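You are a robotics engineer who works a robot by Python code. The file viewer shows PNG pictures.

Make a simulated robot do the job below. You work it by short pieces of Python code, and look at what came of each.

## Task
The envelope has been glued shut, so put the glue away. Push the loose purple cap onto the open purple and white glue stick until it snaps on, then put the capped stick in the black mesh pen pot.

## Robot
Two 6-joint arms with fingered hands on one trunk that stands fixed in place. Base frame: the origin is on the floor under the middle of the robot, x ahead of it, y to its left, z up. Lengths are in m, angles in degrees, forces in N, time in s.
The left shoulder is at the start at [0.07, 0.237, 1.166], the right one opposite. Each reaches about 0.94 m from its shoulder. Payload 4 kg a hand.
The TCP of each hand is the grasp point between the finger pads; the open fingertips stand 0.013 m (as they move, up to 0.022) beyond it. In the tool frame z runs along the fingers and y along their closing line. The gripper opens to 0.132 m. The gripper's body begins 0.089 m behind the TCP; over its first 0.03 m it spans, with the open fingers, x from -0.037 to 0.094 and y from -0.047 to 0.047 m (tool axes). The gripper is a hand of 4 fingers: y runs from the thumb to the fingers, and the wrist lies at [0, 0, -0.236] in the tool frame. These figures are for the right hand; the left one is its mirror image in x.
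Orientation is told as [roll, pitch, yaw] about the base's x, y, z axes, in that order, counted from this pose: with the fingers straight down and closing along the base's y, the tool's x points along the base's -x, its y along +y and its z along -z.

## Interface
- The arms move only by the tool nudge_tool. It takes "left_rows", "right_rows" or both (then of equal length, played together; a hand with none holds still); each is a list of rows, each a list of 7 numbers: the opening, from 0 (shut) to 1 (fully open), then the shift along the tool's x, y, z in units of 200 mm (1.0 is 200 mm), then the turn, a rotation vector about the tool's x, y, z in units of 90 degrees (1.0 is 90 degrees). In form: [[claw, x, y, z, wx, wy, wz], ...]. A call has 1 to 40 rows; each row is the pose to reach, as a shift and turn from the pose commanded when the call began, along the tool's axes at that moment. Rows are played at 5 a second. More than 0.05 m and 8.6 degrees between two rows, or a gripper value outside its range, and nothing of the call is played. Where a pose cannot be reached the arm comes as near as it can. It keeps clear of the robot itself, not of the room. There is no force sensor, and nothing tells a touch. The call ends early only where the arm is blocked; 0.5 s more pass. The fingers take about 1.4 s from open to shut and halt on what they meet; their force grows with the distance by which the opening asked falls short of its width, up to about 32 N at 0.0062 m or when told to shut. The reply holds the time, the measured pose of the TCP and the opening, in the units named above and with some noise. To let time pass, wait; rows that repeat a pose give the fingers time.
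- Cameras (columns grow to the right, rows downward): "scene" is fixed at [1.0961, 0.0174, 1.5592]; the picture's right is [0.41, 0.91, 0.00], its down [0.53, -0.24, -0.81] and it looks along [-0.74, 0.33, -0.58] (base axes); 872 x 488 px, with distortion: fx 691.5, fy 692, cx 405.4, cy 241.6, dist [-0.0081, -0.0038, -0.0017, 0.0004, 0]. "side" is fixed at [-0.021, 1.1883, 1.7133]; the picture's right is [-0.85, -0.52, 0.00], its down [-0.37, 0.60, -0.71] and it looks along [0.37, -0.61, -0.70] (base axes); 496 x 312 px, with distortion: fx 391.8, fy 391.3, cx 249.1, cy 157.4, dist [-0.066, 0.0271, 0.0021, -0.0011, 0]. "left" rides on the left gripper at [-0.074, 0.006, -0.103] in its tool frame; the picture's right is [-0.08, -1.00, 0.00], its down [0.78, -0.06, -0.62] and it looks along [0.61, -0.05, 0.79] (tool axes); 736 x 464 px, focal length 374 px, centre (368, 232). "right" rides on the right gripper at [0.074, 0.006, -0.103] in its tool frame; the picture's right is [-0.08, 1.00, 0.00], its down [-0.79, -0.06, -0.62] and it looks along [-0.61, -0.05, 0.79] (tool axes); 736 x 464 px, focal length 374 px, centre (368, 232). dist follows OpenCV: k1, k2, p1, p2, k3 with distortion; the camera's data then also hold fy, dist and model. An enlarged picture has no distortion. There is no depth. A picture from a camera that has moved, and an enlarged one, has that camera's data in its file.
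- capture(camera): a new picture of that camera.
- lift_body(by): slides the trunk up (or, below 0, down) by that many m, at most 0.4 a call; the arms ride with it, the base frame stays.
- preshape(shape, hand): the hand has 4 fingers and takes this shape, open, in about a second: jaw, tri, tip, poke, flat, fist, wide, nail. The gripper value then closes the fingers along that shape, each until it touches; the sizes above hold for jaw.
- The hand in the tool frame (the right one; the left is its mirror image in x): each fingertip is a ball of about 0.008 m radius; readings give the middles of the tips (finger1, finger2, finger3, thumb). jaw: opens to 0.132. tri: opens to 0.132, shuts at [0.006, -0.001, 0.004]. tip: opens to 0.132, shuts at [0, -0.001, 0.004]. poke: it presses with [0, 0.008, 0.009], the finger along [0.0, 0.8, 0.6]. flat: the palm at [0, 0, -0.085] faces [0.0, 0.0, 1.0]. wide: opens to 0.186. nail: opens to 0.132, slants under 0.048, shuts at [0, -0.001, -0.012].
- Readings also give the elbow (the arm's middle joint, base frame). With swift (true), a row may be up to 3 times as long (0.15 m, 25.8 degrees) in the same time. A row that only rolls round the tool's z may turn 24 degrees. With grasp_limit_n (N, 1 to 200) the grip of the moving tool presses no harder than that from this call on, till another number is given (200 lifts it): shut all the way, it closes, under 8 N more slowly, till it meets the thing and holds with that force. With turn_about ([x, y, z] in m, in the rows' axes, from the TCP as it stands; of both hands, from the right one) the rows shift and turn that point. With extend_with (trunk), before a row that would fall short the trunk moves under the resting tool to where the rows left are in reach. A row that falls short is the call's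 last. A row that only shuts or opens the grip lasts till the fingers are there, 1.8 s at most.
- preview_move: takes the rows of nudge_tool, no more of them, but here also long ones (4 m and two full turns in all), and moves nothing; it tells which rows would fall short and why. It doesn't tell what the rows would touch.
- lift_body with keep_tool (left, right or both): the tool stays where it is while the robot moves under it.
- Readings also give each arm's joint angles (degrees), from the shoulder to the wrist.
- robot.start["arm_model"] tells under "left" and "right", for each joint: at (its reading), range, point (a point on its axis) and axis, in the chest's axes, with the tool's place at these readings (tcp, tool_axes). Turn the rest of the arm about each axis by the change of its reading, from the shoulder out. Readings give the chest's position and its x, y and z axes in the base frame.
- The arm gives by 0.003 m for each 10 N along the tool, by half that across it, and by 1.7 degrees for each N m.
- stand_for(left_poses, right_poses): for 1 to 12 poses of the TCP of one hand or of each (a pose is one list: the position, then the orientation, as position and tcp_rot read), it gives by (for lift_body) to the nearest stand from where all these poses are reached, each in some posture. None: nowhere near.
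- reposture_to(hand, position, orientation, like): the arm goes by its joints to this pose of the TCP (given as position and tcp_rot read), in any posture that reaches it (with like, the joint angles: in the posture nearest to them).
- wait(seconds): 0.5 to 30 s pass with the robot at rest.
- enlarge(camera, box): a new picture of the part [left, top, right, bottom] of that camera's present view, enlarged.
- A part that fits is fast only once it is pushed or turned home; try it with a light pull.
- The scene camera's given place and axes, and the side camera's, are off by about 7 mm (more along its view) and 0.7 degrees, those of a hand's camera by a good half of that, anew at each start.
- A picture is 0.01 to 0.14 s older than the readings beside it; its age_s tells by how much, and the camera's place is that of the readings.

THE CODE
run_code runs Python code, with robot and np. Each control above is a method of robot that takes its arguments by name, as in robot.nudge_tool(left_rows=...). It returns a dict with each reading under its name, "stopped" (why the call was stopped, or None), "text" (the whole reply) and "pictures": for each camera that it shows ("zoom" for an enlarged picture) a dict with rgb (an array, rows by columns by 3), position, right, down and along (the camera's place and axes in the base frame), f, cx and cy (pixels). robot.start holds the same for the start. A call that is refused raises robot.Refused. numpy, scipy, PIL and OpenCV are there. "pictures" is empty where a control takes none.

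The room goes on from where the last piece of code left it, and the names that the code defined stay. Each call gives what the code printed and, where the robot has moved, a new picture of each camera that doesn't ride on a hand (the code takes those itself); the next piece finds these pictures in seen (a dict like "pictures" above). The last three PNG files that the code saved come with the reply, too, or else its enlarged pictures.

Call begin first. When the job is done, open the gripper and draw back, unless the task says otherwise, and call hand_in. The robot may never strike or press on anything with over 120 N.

Request:
begin()

```text
The code runs in /workdir/runs/start0.
time: 0.0
left_position: [0.3802, 0.5036, 1.1565]
left_tcp_rot: [-0.1, 0.0, 0.1]
left_grip_width: 0.1318
left_shape: jaw
left_fingertips: [[-0.0226, 0.0739, 0.0049], [0.0007, 0.0738, 0.0045], [0.0236, 0.0742, 0.005], [0.0006, -0.0756, 0.0035]]
left_joint angles: [18.9, 113.2, 0.0, 106.8, -62.6, 101.7, -74.2]
left_elbow: [0.0534, 0.5658, 1.3093]
right_position: [0.6866, 0.0115, 1.1572]
right_tcp_rot: [-0.1, 0.0, 0.0]
right_grip_width: 0.1319
right_shape: jaw
right_fingertips: [[0.0235, 0.0745, 0.0056], [-0.0001, 0.0745, 0.0049], [-0.0228, 0.0738, 0.0047], [0.0001, -0.0752, 0.0047]]
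right_joint angles: [107.4, -20.7, 0.0, 5.5, 6.5, -111.7, -67.8]
right_elbow: [0.3815, -0.1103, 1.296]
trunk travel left (down, up): [-0.648, 0.292]
chest position: [0.0005, 0.0001, 1.1655]
chest axes: [[1.0, 0.0003, -0.0003], [-0.0003, 1.0, -0.0002], [0.0003, 0.0002, 1.0]]
at 0 s; pictures: scene, side
```

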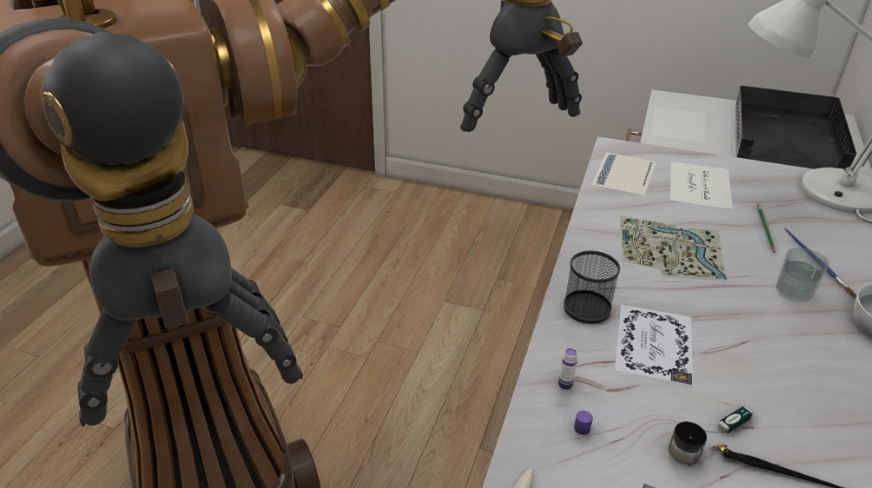

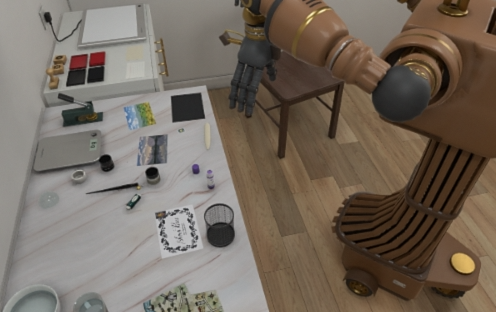

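```python
import json
from PIL import Image
print({k:(v if k!='pictures' else list(v)) for k,v in robot.start.items() if k!='text'})
for k,v in robot.start['pictures'].items(): print(k,{a:b for a,b in v.items() if a!='rgb'})
def save(p,n): Image.fromarray(p['rgb']).save(n+'.png')
r=robot.enlarge(camera='scene',box=[520,320,680,450]); z1=r['pictures']['zoom']; save(z1,'z1'); print({a:b for a,b in z1.items() if a!='rgb'})
r=robot.enlarge(camera='side',box=[170,150,260,255]); z2=r['pictures']['zoom']; save(z2,'z2');print({a:b for a,b in z2.items() if a!='rgb'})
r=robot.capture(camera='left'); save(r['pictures']['left'],'l')
```

```text
{'stopped': None, 'time': 0.0, 'left_position': [0.3802, 0.5036, 1.1565], 'left_tcp_rot': [-0.1, 0.0, 0.1], 'left_grip_width': 0.1318, 'left_shape': 'jaw', 'left_fingertips': [[-0.0226, 0.0739, 0.0049], [0.0007, 0.0738, 0.0045], [0.0236, 0.0742, 0.005], [0.0006, -0.0756, 0.0035]], 'left_joint angles': [18.9, 113.2, 0.0, 106.8, -62.6, 101.7, -74.2], 'left_elbow': [0.0534, 0.5658, 1.3093], 'right_position': [0.6866, 0.0115, 1.1572], 'right_tcp_rot': [-0.1, 0.0, 0.0], 'right_grip_width': 0.1319, 'right_shape': 'jaw', 'right_fingertips': [[0.0235, 0.0745, 0.0056], [-0.0001, 0.0745, 0.0049], [-0.0228, 0.0738, 0.0047], [0.0001, -0.0752, 0.0047]], 'right_joint angles': [107.4, -20.7, 0.0, 5.5, 6.5, -111.7, -67.8], 'right_elbow': [0.3815, -0.1103, 1.296], 'trunk travel left (down, up)': [-0.648, 0.292], 'chest position': [0.0005, 0.0001, 1.1655], 'chest axes': [[1.0, 0.0003, -0.0003], [-0.0003, 1.0, -0.0002], [0.0003, 0.0002, 1.0]], 'pictures': ['scene', 'right', 'left', 'side'], 'arm_model': {'left': {'at': [18.95, 113.23, 0.0, 106.85, -62.55, 101.67, -74.2], 'range': [[-66.0, 170.0], [-23.0, 147.0], [0.0, 0.0], [2.0, 144.0], [-164.0, 164.0], [-115.0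, 115.0], [-172.0, 172.0]], 'point': [[0.0696, 0.1636, 0.0003], [0.0696, 0.2365, 0.0003], [0.0559, 0.3353, 0.0404], [0.0533, 0.5658, 0.1442], [0.161, 0.5642, 0.1805], [0.3799, 0.5023, 0.2277], [0.3799, 0.5023, 0.1727]], 'axis': [[0.0, -1.0, -0.0002], [0.9457, -0.0001, 0.325], [0.0, 0.0, 0.0], [0.2986, 0.3946, -0.869], [-0.9423, 0.2664, -0.2028], [0.272, 0.9623, 0.0], [-0.0005, 0.0001, 1.0]], 'slides': [False, False, False, False, False, False, False], 'tcp': [0.38, 0.5023, -0.0087], 'tool_axes': [[-1.0, -0.0002, -0.0005], [-0.0002, 1.0, -0.0001], [0.0005, -0.0001, -1.0]]}, 'right': {'at': [107.36, -20.71, 0.0, 5.48, 6.52, -111.66, -67.77], 'range': [[-66.0, 170.0], [-23.0, 147.0], [0.0, 0.0], [2.0, 144.0], [-164.0, 164.0], [-115.0, 115.0], [-172.0, 172.0]], 'point': [[0.0696, -0.164, 0.0002], [0.0696, -0.2369, 0.0002], [0.1656, -0.1989, 0.0303], [0.3802, -0.1102, 0.1302], [0.4862, -0.0707, 0.1417], [0.686, 0.0111, 0.2275], [0.686, 0.0111, 0.1725]], 'axis': [[0.0, -1.0, -0.0002], [0.2987, 0.0002, -0.9543], [0.0, 0.0, 0.0], [0.3375, -0.9354, 0.1055], [0.8601, 0.3519, 0.3693], [0.3788, -0.9255, -0.0001], [0.0002, 0.0002, -1.0]], 'slides': [False, False, False, False, False, False, False], 'tcp': [0.6861, 0.0111, -0.0088], 'tool_axes': [[-1.0, -0.0004, -0.0002], [-0.0004, 1.0, 0.0002], [0.0002, 0.0002, -1.0]]}}}
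scene {'position': array([1.0961, 0.0174, 1.5592]), 'right': array([0.4098, 0.9122, 0.    ]), 'down': array([ 0.5297, -0.2379, -0.8141]), 'along': array([-0.7426,  0.3336, -0.5807]), 'f': 691.5, 'cx': 405.4, 'cy': 241.6, 'fy': 692.0, 'dist': array([-0.0081, -0.0038, -0.0017,  0.0004,  0.    ]), 'model': 'radial', 'age_s': 0.089}
right {'position': array([0.6124, 0.0165, 1.2595]), 'right': array([0.0774, 0.997 , 0.0014]), 'down': array([ 0.7847, -0.0619,  0.6168]), 'along': array([ 0.615 , -0.0466, -0.7871]), 'f': 374.4, 'cx': 368.0, 'cy': 232.0, 'age_s': 0.038}
left {'position': array([0.455 , 0.5086, 1.259 ]), 'right': array([ 7.730e-02, -9.971e-01,  7.000e-04]), 'down': array([-0.7846, -0.0604,  0.6171]), 'along': array([-0.6152, -0.0482, -0.7869]), 'f': 374.4, 'cx': 368.0, 'cy': 232.0, 'age_s': 0.043}
side {'position': array([-0.021 ,  1.1883,  1.7133]), 'right': array([-0.8524, -0.5229,  0.    ]), 'down': array([-0.3682,  0.6001, -0.7102]), 'along': array([ 0.3714, -0.6053, -0.704 ]), 'f': 391.8, 'cx': 249.1, 'cy': 157.4, 'fy': 391.3, 'dist': array([-0.066 ,  0.0271,  0.0021, -0.0011,  0.    ]), 'model': 'radial', 'age_s': 0.05}
{'position': array([1.0961, 0.0174, 1.5592]), 'right': array([0.4098, 0.9122, 0.    ]), 'down': array([ 0.5297, -0.2379, -0.8141]), 'along': array([-0.7426,  0.3336, -0.5807]), 'f': 2577.3, 'cx': -291.0, 'cy': -292.3, 'age_s': 0.089}
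{'position': array([-0.021 ,  1.1883,  1.7133]), 'right': array([-0.8524, -0.5229,  0.    ]), 'down': array([-0.3682,  0.6001, -0.7102]), 'along': array([ 0.3714, -0.6053, -0.704 ]), 'f': 1156.1, 'cx': 349.0, 'cy': 21.8, 'age_s': 0.05}
at 0 s; pictures: z1.png, z2.png, l.png
```

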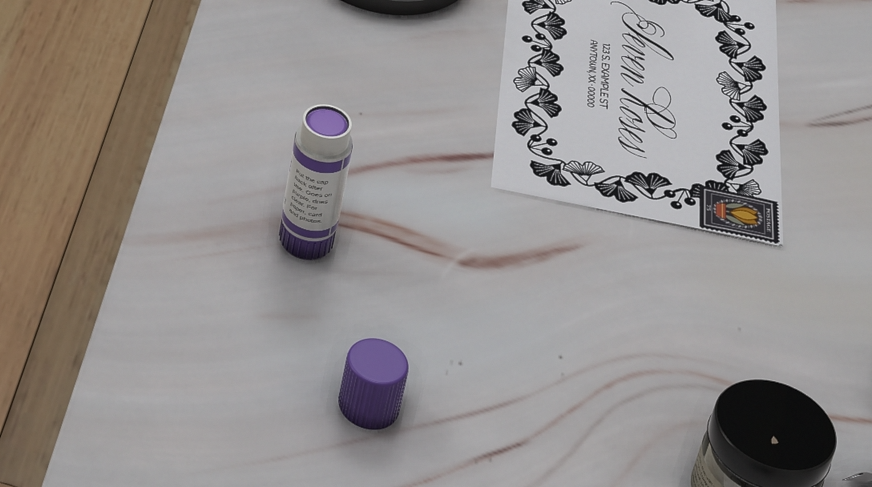

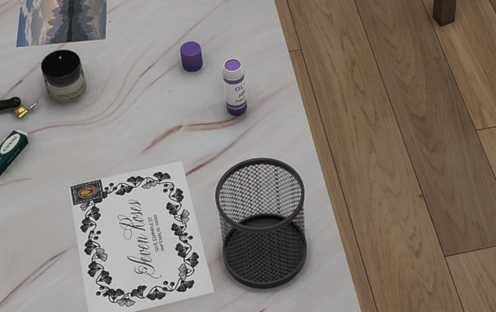

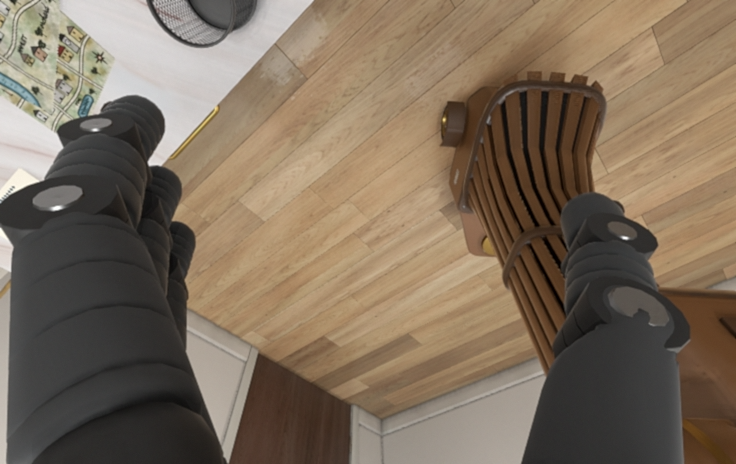

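```python
import cv2
from scipy.spatial.transform import Rotation as Rot
np.set_printoptions(precision=4,suppress=True)
def ray(p,u,v):
    if 'dist' in p:
        K=np.array([[p['f'],0,p['cx']],[0,p['fy'],p['cy']],[0,0,1]])
        x,y=cv2.undistortPoints(np.array([[[u,v]]],float),K,np.array(p['dist']))[0,0]
    else: x,y=(u-p['cx'])/p['f'],(v-p['cy'])/p['f']
    d=p['along']+x*p['right']+y*p['down']; return np.array(p['position']),d/np.linalg.norm(d)
def tri(*rays):
    A=np.zeros((3,3));b=np.zeros(3)
    for o,d in rays:
        M=np.eye(3)-np.outer(d,d);A+=M;b+=M@o
    x=np.linalg.solve(A,b)
    return x,[round(float(np.linalg.norm(np.cross(x-o,d))),4) for o,d in rays]
def onz(p,u,v,z):
    o,d=ray(p,u,v);return o+d*(z-o[2])/d[2]
def proj(p,X):
    d=np.array(X)-p['position'];z=d@p['along']
    return np.array([p['cx']+p['f']*(d@p['right'])/z,p['cy']+p['f']*(d@p['down'])/z])
print('stick top',tri(ray(z1,326,121),ray(z2,232.5,65)))
print('cap top',tri(ray(z1,378,360),ray(z2,190.5,49)))
print('stick bot',tri(ray(z1,306,240),ray(z2,236.5,108)))
print('env corner',tri(ray(z1,779,245),ray(z2,69,186)))
print('env corner',tri(ray(z1,492,187),ray(z2,182,162)))
S=robot.start['pictures']
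print('pot top',tri(ray(S['scene'],595,266),ray(z2,260,193)))
print('pot bot',tri(ray(S['scene'],588,305),ray(z2,265,252)))
save(S['right'],'r')
r=robot.enlarge(camera='scene',box=[545,335,615,445]); z3=r['pictures']['zoom']; save(z3,'z3')
r=robot.enlarge(camera='scene',box=[545,235,645,335]); z4=r['pictures']['zoom']; save(z4,'z4')
```

```text
stick top (array([0.5185, 0.5458, 0.8264]), [0.0015, 0.0015])
cap top (array([0.5993, 0.5193, 0.7832]), [0.002, 0.002])
stick bot (array([0.5189, 0.5465, 0.7582]), [0.0018, 0.0018])
env corner (array([0.6029, 0.7228, 0.7594]), [0.0012, 0.0012])
env corner (array([0.5251, 0.6366, 0.7569]), [0.0022, 0.0022])
pot top (array([0.3866, 0.6831, 0.8531]), [0.0014, 0.0014])
pot bot (array([0.3844, 0.6868, 0.7642]), [0.0017, 0.0017])
at 0 s; pictures: r.png, z3.png, z4.png
```

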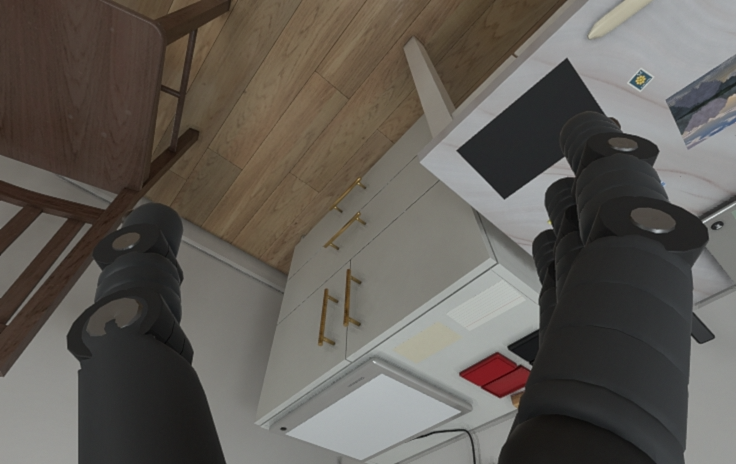

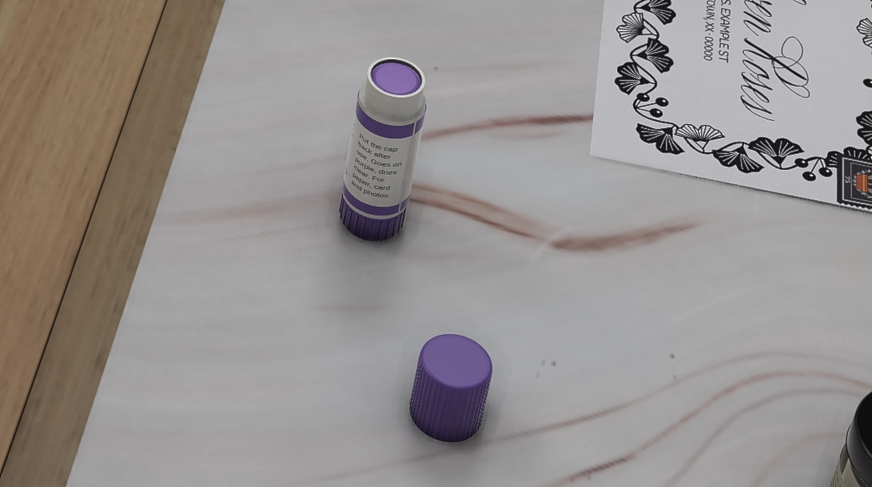

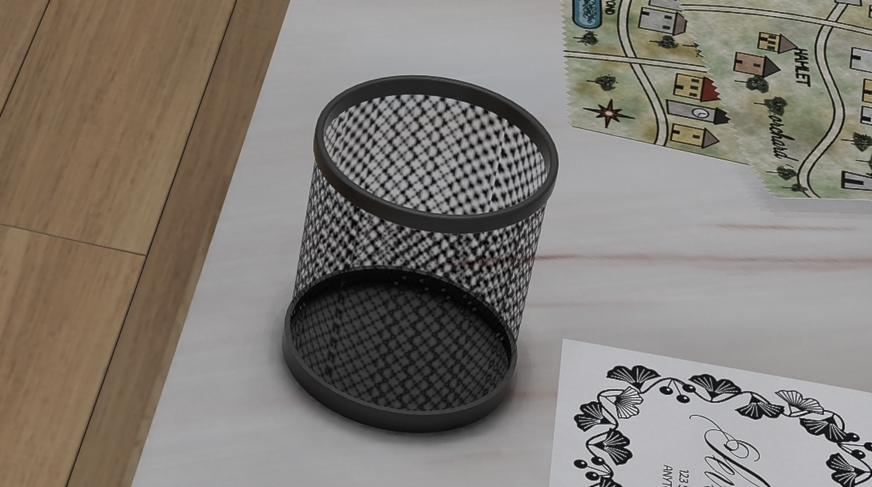

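```python
R0=np.diag([-1.,1,-1])
def RR(rpy): return Rot.from_euler('xyz',rpy,degrees=True).as_matrix()@R0
def rpy(R): return Rot.from_matrix(R@R0).as_euler('xyz',degrees=True)
last=dict(robot.start)
cmd={h:[np.array(last[h+'_position']),RR([0,0,0]),1.0] for h in('left','right')}
def show(r,h='left'):
    print('t',r['time'],'stop',r['stopped'],h,r[h+'_position'],r[h+'_tcp_rot'],'w',r[h+'_grip_width'],'chest z',r['chest position'][2])
def mkrows(h,p=None,R=None,g=None,step=0.03,astep=7,hold=0):
    p0,Ra,g0=cmd[h]
    p=p0 if p is None else np.array(p,float); R=Ra if R is None else R; g=g0 if g is None else g
    d=Ra.T@(p-p0); w=Rot.from_matrix(Ra.T@R).as_rotvec(degrees=True)
    n=max(1,int(np.ceil(np.linalg.norm(d)/step-1e-9)),int(np.ceil(np.linalg.norm(w)/astep-1e-9)))
    rows=[[float(g)]+list(map(float,d*(i/n)/0.2))+list(map(float,w*(i/n)/90)) for i in range(1,n+1)]
    return rows+[rows[-1]]*hold,p,R,g
def move(h,p=None,R=None,g=None,step=0.03,astep=7,hold=0,quiet=False,**kw):
    global last
    rows,p,R,g=mkrows(h,p,R,g,step,astep,hold)
    r=robot.nudge_tool(**{h+'_rows':rows},**kw); last=r
    cmd[h]=[p,R,g]
    err=np.linalg.norm(np.array(r[h+'_position'])-p)
    if r['stopped'] or err>0.004: print('!!',err,r['text'])
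    if not quiet: show(r,h)
    return r
def sync(h):
    cmd[h][0]=np.array(last[h+'_position']);cmd[h][1]=RR(last[h+'_tcp_rot'])
for uv in[(598,137),(484,488)]: print('edge',onz(S['scene'],*uv,0.757))
print('jar',onz(S['scene'],688,452,0.757))
r=robot.preshape(shape='tri',hand='left'); print(r['left_fingertips'],r['left_grip_width'])
for g in(0.4,0.25,0.17,0.1):
    r=move('left',g=g,hold=1); print(g,r['left_fingertips'])
save(robot.capture(camera='left')['pictures']['left'],'l')
print(robot.stand_for(left_poses=[[0.599,0.519,0.775,0,0,0],[0.519,0.546,0.85,0,0,0],[0.385,0.685,0.95,0,0,0]])['text'])
```

```text
edge [-0.1454  1.1102  0.757 ]
edge [0.6296 0.3419 0.757 ]
jar [0.6968 0.6314 0.757 ]
[[-0.0226, 0.0739, 0.0049], [0.0007, 0.0738, 0.0045], [0.0227, 0.0982, -0.0096], [0.0005, -0.0767, 0.0024]] 0.1319
!! 0.004768647607026611 time: 3.8
left_position: [0.3839, 0.5008, 1.1554]
left_tcp_rot: [-0.2, 0.1, 0.0]
left_grip_width: 0.0529
left_shape: tri
left_fingertips: [[-0.0233, 0.034, 0.0044], [0.0002, 0.0337, 0.0051], [0.0225, 0.1008, -0.0112], [-0.0003, -0.0357, 0.0034]]
left_joint angles: [19.0, 113.2, 0.0, 106.9, -62.6, 101.7, -74.2]
left_elbow: [0.0538, 0.5662, 1.3087]
right_position: [0.6884, 0.0097, 1.154]
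right_tcp_rot: [0.0, 0.1, -0.2]
right_grip_width: 0.1319
right_shape: jaw
right_fingertips: [[0.0235, 0.0745, 0.0056], [-0.0001, 0.0745, 0.0049], [-0.0228, 0.0738, 0.0047], [0.0001, -0.0752, 0.0047]]
right_joint angles: [107.5, -20.7, 0.0, 5.1, 6.6, -111.5, -67.8]
right_elbow: [0.3787, -0.1104, 1.2942]
left joints allow a turn about the tool's z of: [90.0, -240.0]
trunk travel left (down, up): [-0.648, 0.292]
chest position: [0.0017, 0.0008, 1.165]
chest axes: [[1.0, -0.0025, -0.0019], [0.0025, 1.0, -0.0005], [0.0019, 0.0005, 1.0]]
t 3.8 stop None left [0.3839, 0.5008, 1.1554] [-0.2, 0.1, 0.0] w 0.0529 chest z 1.165
0.4 [[-0.0233, 0.034, 0.0044], [0.0002, 0.0337, 0.0051], [0.0225, 0.1008, -0.0112], [-0.0003, -0.0357, 0.0034]]
t 5.5 stop None left [0.3808, 0.5018, 1.1557] [-0.2, 0.0, 0.1] w 0.0328 chest z 1.1658
0.25 [[-0.0231, 0.0243, 0.0056], [-0.0005, 0.0233, 0.0052], [0.023, 0.1029, -0.0121], [-0.0005, -0.0248, 0.0027]]
t 6.8 stop None left [0.3804, 0.5018, 1.1561] [-0.1, 0.0, 0.2] w 0.0209 chest z 1.1659
0.17 [[-0.0227, 0.0188, 0.0049], [-0.0004, 0.0183, 0.0055], [0.0234, 0.1019, -0.0122], [0.0001, -0.0205, 0.0044]]
t 8.6 stop None left [0.381, 0.5015, 1.1559] [-0.1, 0.0, 0.1] w 0.0129 chest z 1.1653
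0.1 [[-0.0238, 0.0155, 0.0054], [-0.0004, 0.0148, 0.0046], [0.0234, 0.1019, -0.0122], [0.0002, -0.0159, 0.0042]]
by: -0.2
at 9 s; pictures: scene, side, l.png
```

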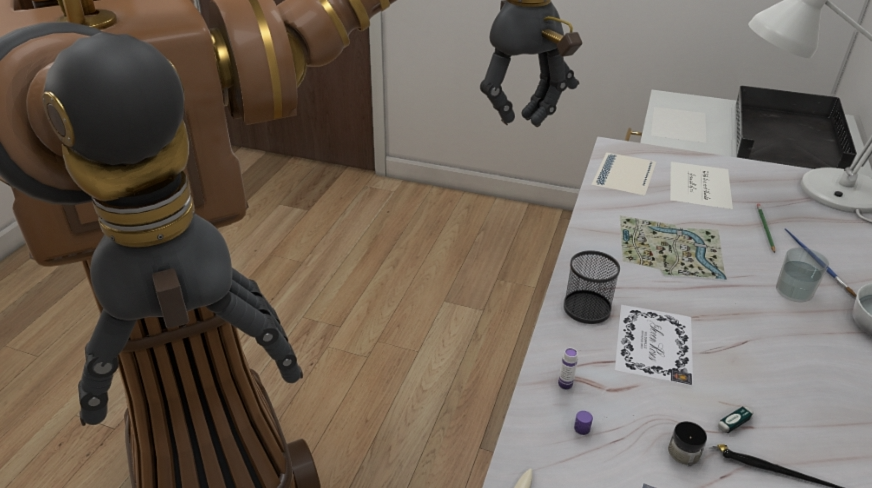

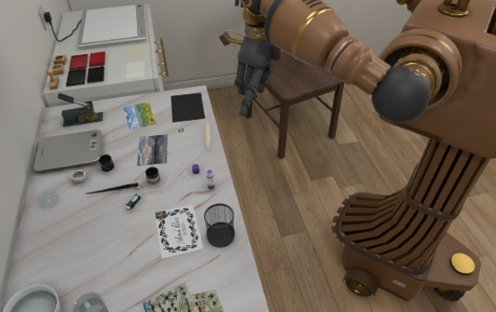

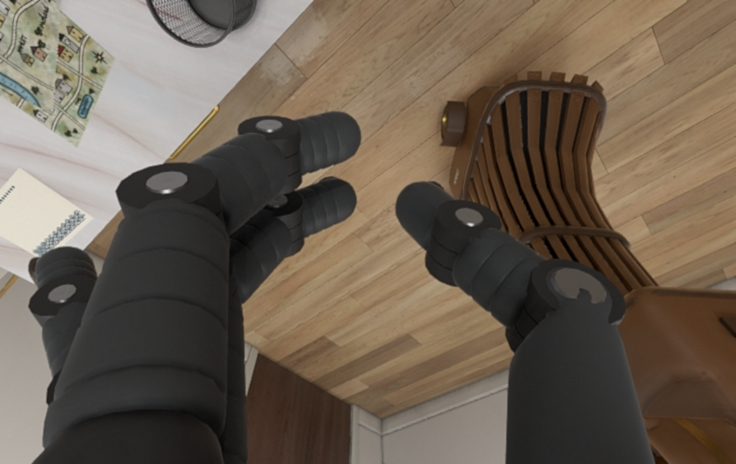

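```python
r=robot.preshape(shape='tip',hand='left'); print(r['left_fingertips'],r['left_grip_width'])
r=robot.lift_body(by=-0.2); last=r; print(r['text'])
cmd['left'][2]=1.0
r=robot.wait(seconds=1); last=r; show(r); show(r,'right'); sync('left'); sync('right')
cmd['left'][1]=RR([0,0,0])
r=move('left',p=[0.58,0.525,0.92],g=0.5,hold=2)
for i in range(3):
    r=robot.wait(seconds=0.5); show(r)
print(r['text'])
L1=robot.capture(camera='left')['pictures']['left'];save(L1,'l')
```

```text
[[-0.0224, 0.0946, -0.006], [-0.0001, 0.0723, 0.0068], [0.0234, 0.1019, -0.0122], [0.0002, -0.0731, 0.0056]] 0.1317
time: 12.4
left_position: [0.3808, 0.5018, 0.9561]
left_tcp_rot: [-0.1, 0.0, 0.1]
left_grip_width: 0.1318
left_shape: tip
left_fingertips: [[-0.0231, 0.1027, -0.0127], [0.0008, 0.0749, 0.0046], [0.0234, 0.1019, -0.0122], [-0.0007, -0.076, 0.0034]]
left_joint angles: [19.0, 113.1, 0.0, 106.9, -62.6, 101.8, -74.1]
left_elbow: [0.0543, 0.5657, 1.1077]
right_position: [0.687, 0.0122, 0.9559]
right_tcp_rot: [0.0, 0.0, 0.1]
right_grip_width: 0.1319
right_shape: jaw
right_fingertips: [[0.0235, 0.0745, 0.0056], [-0.0001, 0.0745, 0.0049], [-0.0228, 0.0738, 0.0047], [0.0001, -0.0752, 0.0047]]
right_joint angles: [107.4, -20.7, 0.0, 5.2, 6.6, -111.5, -67.8]
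right_elbow: [0.3813, -0.1089, 1.0968]
trunk travel left (down, up): [-0.448, 0.492]
chest position: [0.0002, -0.0001, 0.9661]
chest axes: [[1.0, -0.0003, -0.0003], [0.0003, 1.0, -0.0005], [0.0003, 0.0005, 1.0]]
t 13.4 stop None left [0.379, 0.5035, 0.9559] [-0.1, 0.0, 0.2] w 0.1318 chest z 0.966
t 13.4 stop None right [0.6861, 0.0119, 0.9552] [0.0, 0.0, 0.1] w 0.1319 chest z 0.966
t 16.3 stop None left [0.5838, 0.5242, 0.9197] [-0.1, 0.0, 0.2] w 0.0664 chest z 0.964
t 16.8 stop None left [0.5841, 0.5239, 0.9191] [-0.1, 0.0, 0.1] w 0.0664 chest z 0.9659
t 17.3 stop None left [0.5839, 0.5238, 0.9193] [-0.1, 0.0, 0.1] w 0.0664 chest z 0.966
t 17.8 stop None left [0.5819, 0.5247, 0.9203] [-0.2, 0.0, 0.2] w 0.0664 chest z 0.9659
time: 17.8
left_position: [0.5819, 0.5247, 0.9203]
left_tcp_rot: [-0.2, 0.0, 0.2]
left_grip_width: 0.0664
left_shape: tip
left_fingertips: [[-0.0235, 0.1017, -0.0111], [-0.0005, 0.0407, 0.0056], [0.0232, 0.1026, -0.0135], [0.0001, -0.0434, 0.0043]]
left_joint angles: [-32.0, 146.6, 0.0, 67.1, -28.5, 77.7, -102.7]
left_elbow: [0.2532, 0.4363, 1.205]
right_position: [0.6862, 0.0126, 0.9577]
right_tcp_rot: [0.0, -0.1, 0.1]
right_grip_width: 0.1319
right_shape: jaw
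right_fingertips: [[0.0235, 0.0745, 0.0056], [-0.0001, 0.0745, 0.0049], [-0.0228, 0.0738, 0.0047], [0.0001, -0.0752, 0.0047]]
right_joint angles: [108.0, -20.7, 0.0, 4.2, 6.7, -111.0, -67.8]
right_elbow: [0.3803, -0.1095, 1.1006]
trunk travel left (down, up): [-0.448, 0.492]
chest position: [-0.0, 0.0002, 0.9659]
chest axes: [[1.0, 0.0019, 0.0003], [-0.0019, 1.0, -0.0004], [-0.0003, 0.0004, 1.0]]
at 18 s; pictures: scene, side, l.png
```

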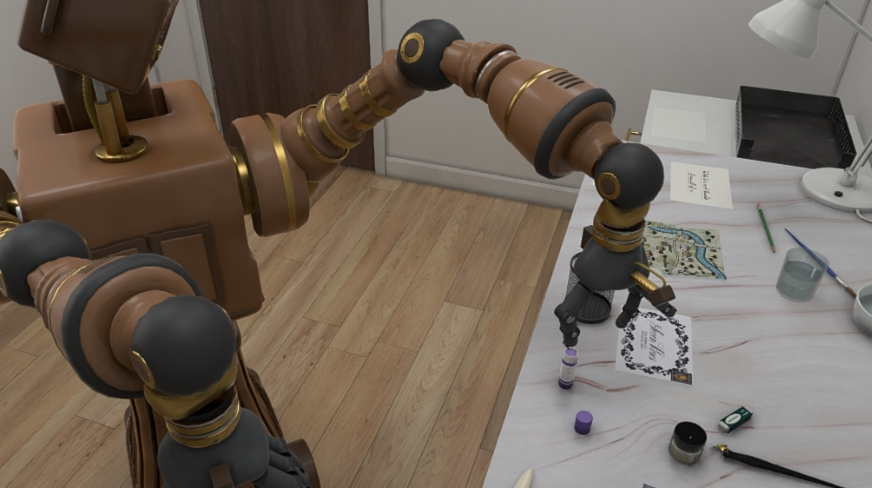

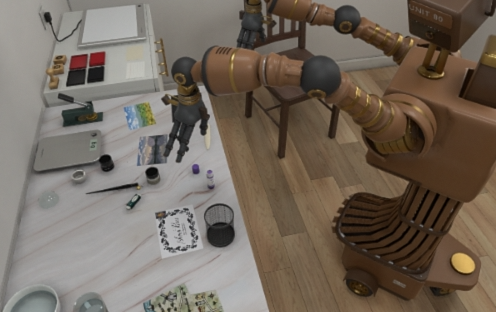

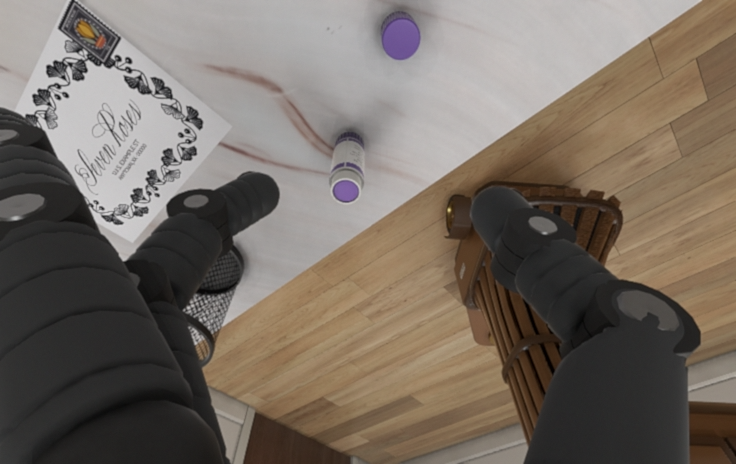

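```python
for i in range(14):
    r=robot.wait(seconds=0.7); print(r['time'],r['left_position'],r['left_tcp_rot'],r['chest position'],r['chest axes'][0],r['left_joint angles'])
print(cmd['left'][0])
L1=robot.capture(camera='left')['pictures']['left']
Lz=robot.enlarge(camera='left',box=[290,0,450,220])['pictures']['zoom'];save(Lz,'lz')
```

```text
18.5 [0.583, 0.5232, 0.9209] [-0.1, 0.0, 0.1] [0.0011, 0.0004, 0.9661] [1.0, 0.0004, -0.0004] [-32.0, 146.6, 0.0, 67.2, -28.5, 77.6, -102.6]
19.2 [0.5837, 0.5239, 0.9188] [-0.1, 0.0, 0.1] [0.0012, 0.0005, 0.9661] [1.0, 0.0002, -0.0004] [-31.9, 146.5, 0.0, 67.2, -28.6, 77.7, -102.6]
19.9 [0.5838, 0.5217, 0.9204] [-0.1, 0.0, 0.0] [-0.0009, 0.0001, 0.9657] [1.0, -0.0018, 0.0004] [-31.9, 146.5, 0.0, 67.2, -28.6, 77.6, -102.6]
20.6 [0.584, 0.523, 0.9187] [-0.1, 0.0, 0.2] [0.001, -0.0002, 0.9652] [1.0, -0.0003, -0.0006] [-32.0, 146.5, 0.0, 67.2, -28.7, 77.7, -102.6]
21.3 [0.5826, 0.5233, 0.9201] [-0.1, 0.0, 0.1] [0.0008, -0.0003, 0.9655] [1.0, -0.0002, -0.0002] [-31.9, 146.5, 0.0, 67.2, -28.6, 77.7, -102.6]
22.0 [0.5828, 0.5233, 0.92] [-0.1, 0.0, 0.1] [0.0009, -0.0002, 0.9655] [1.0, -0.0003, -0.0004] [-31.9, 146.5, 0.0, 67.2, -28.6, 77.7, -102.6]
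22.7 [0.5828, 0.5238, 0.9189] [-0.1, 0.1, 0.2] [0.0013, -0.0004, 0.9654] [1.0, 0.0014, -0.0012] [-31.9, 146.5, 0.0, 67.2, -28.6, 77.7, -102.6]
23.4 [0.5837, 0.5224, 0.9204] [-0.1, 0.0, 0.1] [0.0006, -0.0002, 0.9655] [1.0, 0.0007, -0.0002] [-32.0, 146.7, 0.0, 67.2, -28.5, 77.6, -102.7]
24.1 [0.5838, 0.523, 0.9193] [-0.1, 0.0, 0.0] [0.001, -0.0003, 0.9655] [1.0, 0.0002, -0.0004] [-32.0, 146.6, 0.0, 67.2, -28.5, 77.6, -102.7]
24.8 [0.5851, 0.5222, 0.919] [-0.2, 0.1, 0.0] [0.0011, -0.0001, 0.9654] [1.0, -0.0011, -0.0011] [-32.0, 146.6, 0.0, 67.2, -28.5, 77.6, -102.7]
25.5 [0.5843, 0.5234, 0.9191] [-0.1, 0.0, 0.2] [-0.0004, 0.0005, 0.9645] [1.0, -0.0006, -0.0001] [-31.9, 146.4, 0.0, 67.2, -28.7, 77.7, -102.6]
26.2 [0.5846, 0.523, 0.9187] [-0.1, 0.0, 0.2] [0.0001, 0.0006, 0.965] [1.0, -0.0001, -0.0005] [-31.9, 146.4, 0.0, 67.3, -28.7, 77.6, -102.5]
26.9 [0.5846, 0.5229, 0.9189] [-0.1, 0.0, 0.2] [-0.0, 0.0005, 0.965] [1.0, -0.0003, -0.0004] [-31.9, 146.4, 0.0, 67.3, -28.7, 77.6, -102.5]
27.6 [0.5831, 0.5244, 0.9167] [-0.1, 0.1, 0.2] [0.0018, 0.0016, 0.9658] [1.0, -0.0001, -0.0012] [-31.9, 146.4, 0.0, 67.3, -28.7, 77.6, -102.5]
[0.58  0.525 0.92 ]
at 28 s; pictures: scene, side, lz.png
```

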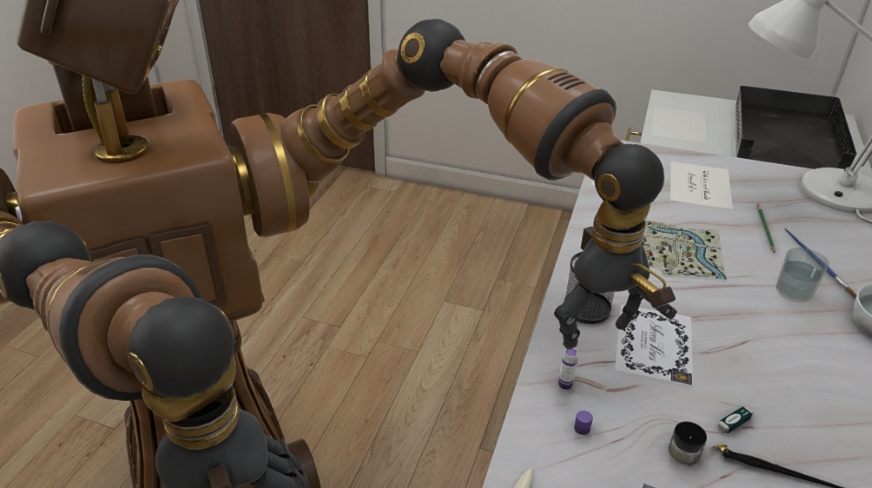

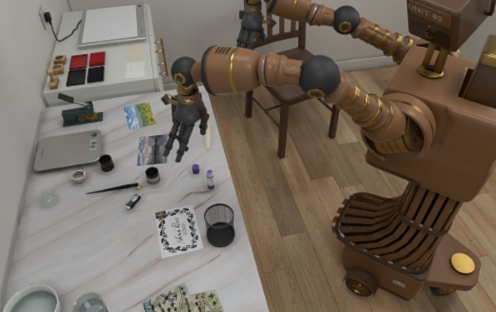

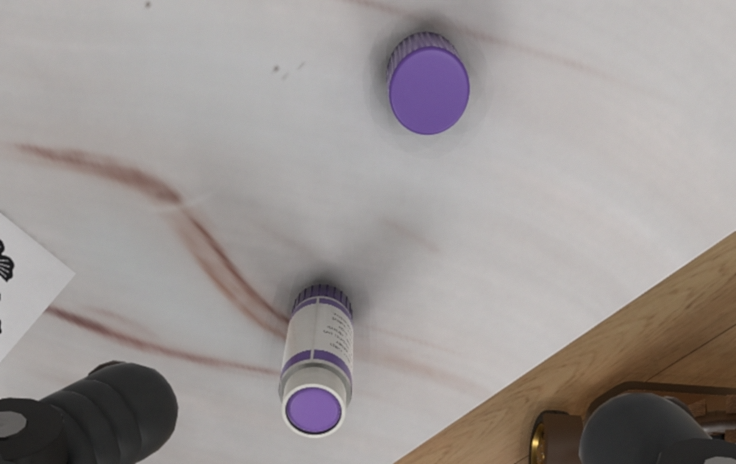

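```python
def purple(rgb):
    a=rgb.astype(float); return (a[...,2]-a[...,1]>30)&(a[...,0]-a[...,1]>8)
from scipy import ndimage as ni
def blobs(rgb,minarea=200):
    lab,n=ni.label(purple(rgb)); out=[]
    for i in range(1,n+1):
        yy,xx=np.nonzero(lab==i)
        if len(xx)>minarea: out.append((len(xx),round(xx.mean(),2),round(yy.mean(),2)))
    return sorted(out,reverse=True)
for i in range(8):
    r=robot.wait(seconds=0.6)
    z=robot.enlarge(camera='left',box=[290,0,450,220])['pictures']['zoom']
    print(r['left_position'],z['position'],z['f'],blobs(z['rgb'])[:2])
print('stick top',tri(ray(z1,326,121),ray(z2,232.5,65),ray(Lz,313.5,410)), onz(Lz,313.5,410,0.8264))
print('cap top',tri(ray(z1,378,360),ray(z2,190.5,49),ray(Lz,429,91)),onz(Lz,429,91,0.7832))
```

```text
[0.5849, 0.5234, 0.9183] [0.6585 0.5284 1.0223] 789.6 [(5626, np.float64(427.33), np.float64(89.48)), (1842, np.float64(312.06), np.float64(409.28))]
[0.5821, 0.5244, 0.9205] [0.6578 0.5296 1.0227] 789.6 [(5659, np.float64(429.05), np.float64(85.76)), (1857, np.float64(313.87), np.float64(405.37))]
[0.5822, 0.5247, 0.92] [0.658  0.5299 1.0222] 789.6 [(5645, np.float64(430.43), np.float64(86.29)), (1860, np.float64(314.81), np.float64(406.27))]
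[0.582, 0.5239, 0.9205] [0.6577 0.5291 1.0226] 789.6 [(5638, np.float64(427.35), np.float64(84.68)), (1853, np.float64(312.3), np.float64(404.52))]
[0.5824, 0.5242, 0.9196] [0.6573 0.5289 1.0212] 789.6 [(5655, np.float64(432.08), np.float64(84.95)), (1846, np.float64(316.11), np.float64(405.47))]
[0.5833, 0.5234, 0.9202] [0.6591 0.5289 1.022 ] 789.6 [(5568, np.float64(430.14), np.float64(88.81)), (1811, np.float64(314.76), np.float64(408.05))]
[0.5833, 0.5233, 0.9202] [0.659  0.5288 1.022 ] 789.6 [(5605, np.float64(429.62), np.float64(88.41)), (1838, np.float64(314.36), np.float64(407.67))]
[0.5833, 0.5233, 0.9202] [0.659  0.5288 1.022 ] 789.6 [(5594, np.float64(429.64), np.float64(88.59)), (1838, np.float64(314.36), np.float64(407.76))]
stick top (array([0.5242, 0.5397, 0.8226]), [0.0087, 0.0038, 0.0092]) [0.5349 0.5334 0.8264]
cap top (array([0.6058, 0.5131, 0.7823]), [0.0073, 0.0062, 0.0095]) [0.6133 0.5071 0.7832]
at 32 s; pictures: scene, side, 052_zoom.png, 054_zoom.png, 056_zoom.png
```

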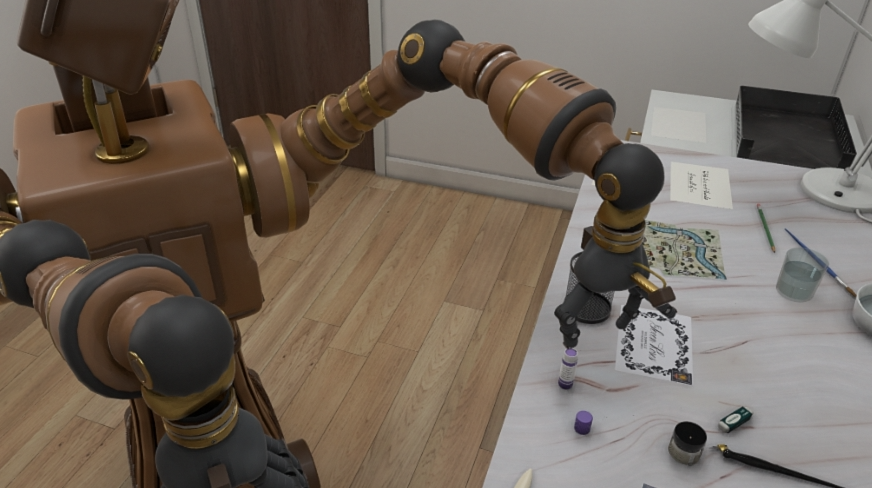

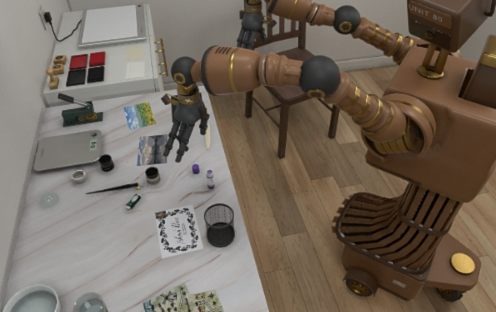

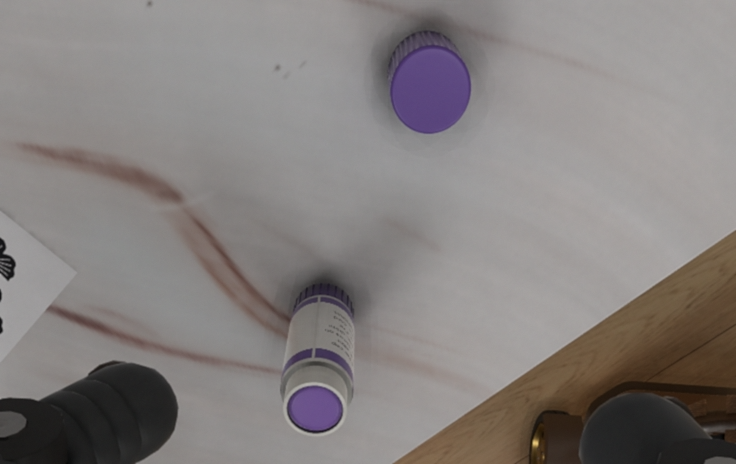

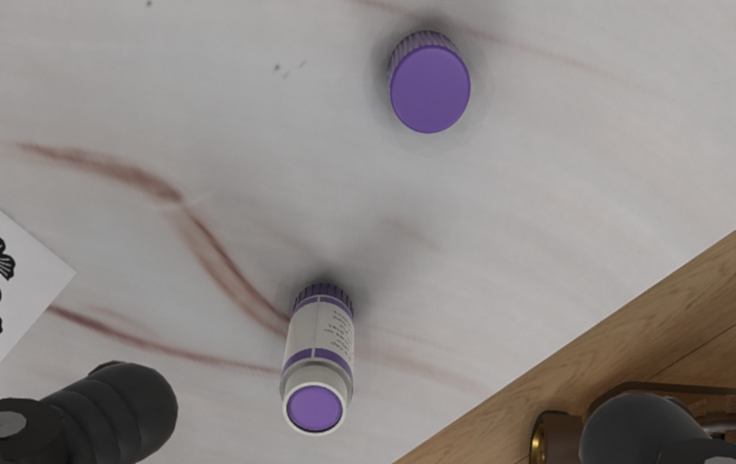

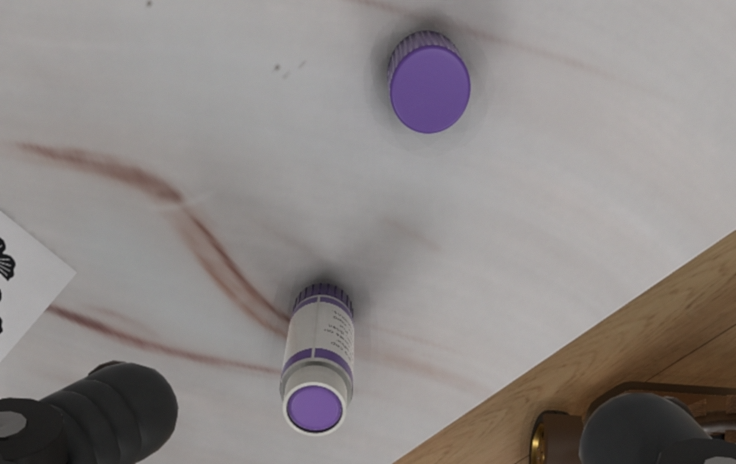

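```python
last=robot.wait(seconds=0.5); print(last['text'])
def lookpose(cam,target):
    # right hand, camera under the hand (picture upside down)
    al=np.array(target)-cam; al/=np.linalg.norm(al)
    yv=np.cross([0,0,1.],al); yv/=np.linalg.norm(yv)
    ang=np.arctan2(0.61,0.79)
    dn=np.cross(yv,al); dn*=-np.sign(dn[2])
    zt=al*np.cos(ang)+dn*np.sin(ang); xt=np.cross(yv,zt)
    R=np.c_[xt,yv,zt]
    return np.array(cam)-R@np.array([0.074,0.006,-0.103]),R
for cam in([0.53,0.20,0.86],[0.50,0.15,0.86],[0.42,0.18,0.86],[0.46,0.22,0.86],[0.56,0.15,0.86]):
    p,R=lookpose(np.array(cam),[0.54,0.535,0.83]); print(cam,p,rpy(R),R[:,2],p-0.236*R[:,2])
    rows,*_=mkrows('right',p,R)
    print(len(rows),robot.preview_move(right_rows=rows)['text'])
```

```text
time: 33.0
left_position: [0.5835, 0.5238, 0.9197]
left_tcp_rot: [-0.1, 0.1, 0.2]
left_grip_width: 0.0664
left_shape: tip
left_fingertips: [[-0.0235, 0.1017, -0.0111], [-0.0005, 0.0407, 0.0056], [0.0232, 0.1026, -0.0135], [0.0001, -0.0434, 0.0043]]
left_joint angles: [-32.0, 146.5, 0.0, 67.0, -28.6, 77.8, -102.7]
left_elbow: [0.2548, 0.4353, 1.2012]
right_position: [0.6879, 0.0126, 0.9553]
right_tcp_rot: [0.0, 0.1, 0.0]
right_grip_width: 0.1319
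right_shape: jaw
right_fingertips: [[0.0235, 0.0745, 0.0056], [-0.0001, 0.0745, 0.0049], [-0.0228, 0.0738, 0.0047], [0.0001, -0.0752, 0.0047]]
right_joint angles: [107.7, -20.7, 0.0, 5.0, 6.6, -111.5, -67.8]
right_elbow: [0.3776, -0.1084, 1.098]
trunk travel left (down, up): [-0.448, 0.492]
chest position: [0.0017, -0.0004, 0.9642]
chest axes: [[1.0, 0.0009, -0.0015], [-0.0009, 1.0, 0.0001], [0.0015, -0.0001, 1.0]]
[0.53, 0.2, 0.86] [0.5398 0.3256 0.8443] [  0.     -47.2114  88.2902] [ 0.0219  0.7335 -0.6793] [0.5346 0.1525 1.0047]
14 right hand would fall short: row 1, 2, 3, 4, 5, 6, 7, 8, 9, 10, 11, 12, 13, 14 (row 1: joint 3 at its end (1 is at the shoulder); short by 0.022 m and 6.0 degrees; no clear posture reaches the last pose from here; with extend_with the robot looks for a place from which the rows are in reach)
right fingertips at the last pose, as now bent (base frame): [[0.466, 0.316, 0.825], [0.467, 0.331, 0.842], [0.467, 0.347, 0.859], [0.616, 0.326, 0.843]]
[0.5, 0.15, 0.86] [0.519  0.2747 0.8458] [  0.     -47.8946  84.0685] [ 0.0767  0.7379 -0.6705] [0.5009 0.1006 1.0041]
14 right hand would fall short: row 1, 2, 3, 4, 5, 6, 7, 8, 9, 10, 11, 12, 13, 14 (row 1: joint 3 at its end (1 is at the shoulder); short by 0.021 m and 6.0 degrees; no clear posture reaches the last pose from here; with extend_with the robot looks for a place from which the rows are in reach)
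right fingertips at the last pose, as now bent (base frame): [[0.445, 0.27, 0.826], [0.446, 0.286, 0.843], [0.448, 0.301, 0.861], [0.595, 0.269, 0.844]]
[0.42, 0.18, 0.86] [0.466  0.2974 0.8455] [  0.     -47.7492  71.3233] [ 0.237   0.7012 -0.6724] [0.4101 0.132  1.0042]
13 right hand would fall short: row 1, 2, 3, 4, 5, 6, 7, 8, 9, 10, 11, 12, 13 (row 1: joint 3 at its end (1 is at the shoulder); short by 0.026 m and 6.0 degrees; no clear posture reaches the last pose from here; with extend_with the robot looks for a place from which the rows are in reach)
right fingertips at the last pose, as now bent (base frame): [[0.393, 0.31, 0.826], [0.398, 0.324, 0.843], [0.403, 0.339, 0.86], [0.539, 0.276, 0.844]]
[0.46, 0.22, 0.86] [0.4968 0.3405 0.844 ] [  0.     -47.0525  75.75  ] [ 0.1802  0.7095 -0.6813] [0.4543 0.173  1.0048]
14 right hand would fall short: row 1, 2, 3, 4, 5, 6, 7, 8, 9, 10, 11, 12, 13, 14 (row 1: joint 3 at its end (1 is at the shoulder); short by 0.024 m and 5.0 degrees; no clear posture reaches the last pose from here; with extend_with the robot looks for a place from which the rows are in reach)
right fingertips at the last pose, as now bent (base frame): [[0.423, 0.347, 0.825], [0.427, 0.362, 0.842], [0.431, 0.377, 0.858], [0.571, 0.324, 0.842]]
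[0.56, 0.15, 0.86] [0.5595 0.2762 0.8458] [  0.     -47.8768  92.9737] [-0.0385  0.7407 -0.6707] [0.5685 0.1014 1.0041]
15 right hand would fall short: row 1, 2, 3, 4, 5, 6, 7, 8, 9, 10, 11, 12, 13, 14, 15 (row 1: joint 3 at its end (1 is at the shoulder); short by 0.017 m and 6.0 degrees; no clear posture reaches the last pose from here; with extend_with the robot looks for a place from which the rows are in reach)
right fingertips at the last pose, as now bent (base frame): [[0.487, 0.26, 0.826], [0.486, 0.276, 0.843], [0.485, 0.291, 0.861], [0.635, 0.283, 0.844]]
at 33 s; pictures: scene, side
```

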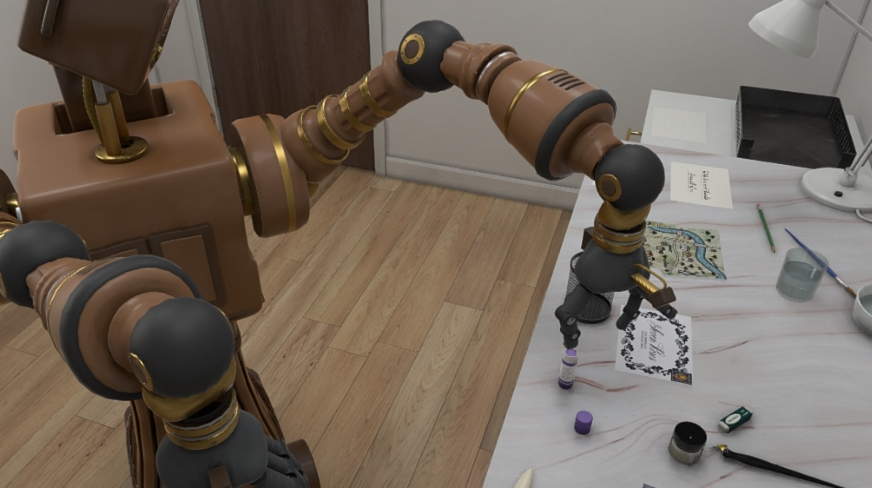

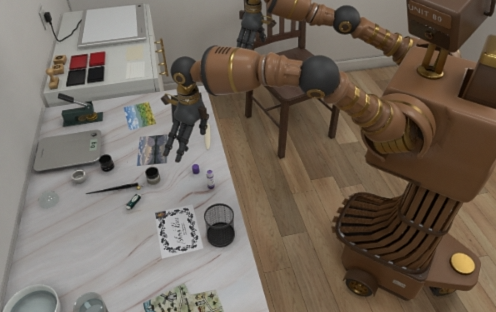

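```python
from scipy.optimize import least_squares
AM=robot.start['arm_model']
def fk(h,q,cz):
    m=AM[h]; R=np.eye(3); t=np.zeros(3); pts=[]
    for i in range(7):
        a=np.array(m['axis'][i]); P=np.array(m['point'][i]); pts.append(R@P+t+[0,0,cz])
        if np.linalg.norm(a)<.5: continue
        Ri=Rot.from_rotvec(a/np.linalg.norm(a)*np.radians(q[i]-m['at'][i])).as_matrix()
        t=R@(P-Ri@P)+t; R=R@Ri
    return R@np.array(m['tcp'])+t+[0,0,cz], R@np.array(m['tool_axes']).T, pts
for h in('left','right'):
    p,R,_=fk(h,last[h+'_joint angles'],0.966); print(p,rpy(R),last[h+'_position'])
idx=[0,1,3,4,5,6]
def full(x): q=np.zeros(7); q[idx]=x; return q
def ik(h,p,R,cz,q0,marg=0):
    rg=np.array(AM[h]['range'])[idx]; lo,hi=rg[:,0]+marg,rg[:,1]-marg
    def f(x):
        pp,RR_,_=fk(h,full(x),cz); return np.r_[(pp-p)*1000,Rot.from_matrix(RR_@R.T).as_rotvec(degrees=True)*3]
    s=least_squares(f,np.clip(np.array(q0)[idx],lo+.01,hi-.01),bounds=(lo,hi)); return full(s.x),np.linalg.norm(s.fun)
rng=np.random.default_rng(0)
for cz in(0.966,0.9,1.03):
  for name,p in(('cap',[0.61,0.51,0.77]),('stick',[0.53,0.535,0.84]),('pot',[0.395,0.675,0.85]),('potup',[0.395,0.675,0.96])):
    sols=set()
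    for k in range(5):
        q,e=ik('left',np.array(p),RR([0,0,0]),cz,[rng.uniform(-60,160),rng.uniform(0,140),0,60,rng.uniform(-100,100),rng.uniform(-90,90),rng.uniform(-100,100)] if k else last['left_joint angles'])
        if e<1: sols.add(tuple(np.round(q).astype(int).tolist()))
    print(cz,name,sols)
def camR(p,R):
    return p+R@[0.074,0.006,-0.103], R@np.array([-0.61,-0.05,0.79])
rg=np.array(AM['right']['range'])[idx]
T=np.array([0.535,0.535,0.83])
for k in range(10):
    def f(x):
        p,R,pts=fk('right',full(x),0.966); c,al=camR(p,R); d=T-c; n=np.linalg.norm(d)
        return np.r_[(al/np.linalg.norm(al)-d/n)*3,(c[2]-0.86)*10,n*1.0,(c[0]-0.5)*1]
    s=least_squares(f,rng.uniform(rg[:,0]+9,rg[:,1]-9),bounds=(rg[:,0]+8,rg[:,1]-8))
    p,R,pts=fk('right',full(s.x),0.966); print(round(s.cost,3),full(s.x).round(0),'tcp',p,rpy(R).round(0),'cam',camR(p,R)[0],'wrist',pts[5],'el',pts[3])
```

```text
[0.5825 0.5239 0.9216] [ 0.0025 -0.005   0.0498] [0.5835, 0.5238, 0.9197]
[0.6857 0.0109 0.9581] [-0.0179 -0.0224  0.0217] [0.6879, 0.0126, 0.9553]
0.966 cap {(-46, 147, 0, 71, -26, 60, -102), (-46, 147, 0, 71, 154, -60, 78)}
0.966 stick {(-25, 135, 0, 85, -44, 68, -94), (-25, 135, 0, 85, 136, -68, 86)}
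0.966 pot set()
0.966 potup {(8, 113, 0, 75, 110, -103, 76), (8, 113, 0, 75, -70, 103, -104)}
0.9 cap set()
0.9 stick {(-22, 138, 0, 80, -40, 76, -97)}
0.9 pot {(15, 102, 0, 80, 100, -107, 80), (15, 102, 0, 80, -80, 107, -100)}
0.9 potup {(1, 123, 0, 66, 121, -104, 70), (1, 123, 0, 66, -59, 104, -110)}
1.03 cap {(-53, 147, 0, 71, -24, 54, -103)}
1.03 stick {(-31, 133, 0, 87, 134, -61, 88), (-31, 133, 0, 87, -46, 61, -92)}
1.03 pot set()
1.03 potup {(24, 93, 0, 82, -91, 114, -99), (24, 92, 0, 82, 89, -114, 81)}
0.326 [ -27.  139.    0.  136.  101.   36. -164.] tcp [ 0.5103 -0.144   0.8536] [-73. -14. 139.] cam [ 0.5027 -0.2706  0.8595] wrist [ 0.3747 -0.325   0.922 ] el [ 0.222  -0.4721  1.1918]
0.175 [  38.  -15.    0.   60.  -70.   82. -164.] tcp [0.6334 0.1054 0.8568] [-163.   55.  114.] cam [ 0.661  -0.0185  0.8604] wrist [ 0.6442 -0.0925  0.728 ] el [ 0.3054 -0.1441  0.7108]
0.97 [ 162.  139.    0.  132.   58.   89. -164.] tcp [-0.2011 -0.1236  0.8713] [ 69. -23.  -6.] cam [-0.296  -0.2073  0.8814] wrist [-0.2594 -0.3388  0.9496] el [-0.0436 -0.472   0.7185]
0.97 [ 162.  139.    0.  132.   58.   89. -164.] tcp [-0.2011 -0.1236  0.8713] [ 69. -23.  -6.] cam [-0.296  -0.2073  0.8814] wrist [-0.2594 -0.3388  0.9496] el [-0.0436 -0.472   0.7185]
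0.362 [ -21.   68.    0.  136. -156.  -13.   14.] tcp [ 0.4731 -0.1847  0.8572] [-102.   22.  135.] cam [ 0.4584 -0.3108  0.8605] wrist [ 0.3225 -0.3614  0.8133] el [ 0.0497 -0.5688  0.8289]
0.845 [162. 116.   0. 136.  37. 107. 134.] tcp [-0.085  -0.2311  0.8591] [-25. -49.  74.] cam [-0.1642 -0.3303  0.8638] wrist [-0.2252 -0.3581  1.0008] el [-0.0079 -0.5601  0.8286]
2.158 [162. -15.   0. 136. 144. -98.  53.] tcp [-0.0612 -0.0962  0.9969] [ -6. -39.  54.] cam [-0.1456 -0.1853  1.0295] wrist [-0.1672 -0.2023  1.1795] el [ 0.1467 -0.1442  1.3051]
2.282 [ 162.  139.    0.   86.  156. -107.  139.] tcp [-0.2582 -0.4384  0.9759] [-165.   33.   56.] cam [-0.3413 -0.5235  0.9315] wrist [-0.3785 -0.5072  0.7845] el [-0.0436 -0.472   0.7185]
0.175 [  38.  -15.    0.   60.  -70.   82. -164.] tcp [0.6334 0.1054 0.8568] [-163.   55.  114.] cam [ 0.661  -0.0185  0.8604] wrist [ 0.6442 -0.0925  0.728 ] el [ 0.3054 -0.1441  0.7108]
0.159 [  55.  -15.    0.   32.  109. -107.  -37.] tcp [0.5939 0.1158 0.8559] [126.  40.  56.] cam [ 0.6136 -0.0096  0.86  ] wrist [ 0.7012 -0.065   0.7482] el [ 0.3703 -0.1441  0.7918]
at 33 s; pictures: none, as the robot has not moved
```

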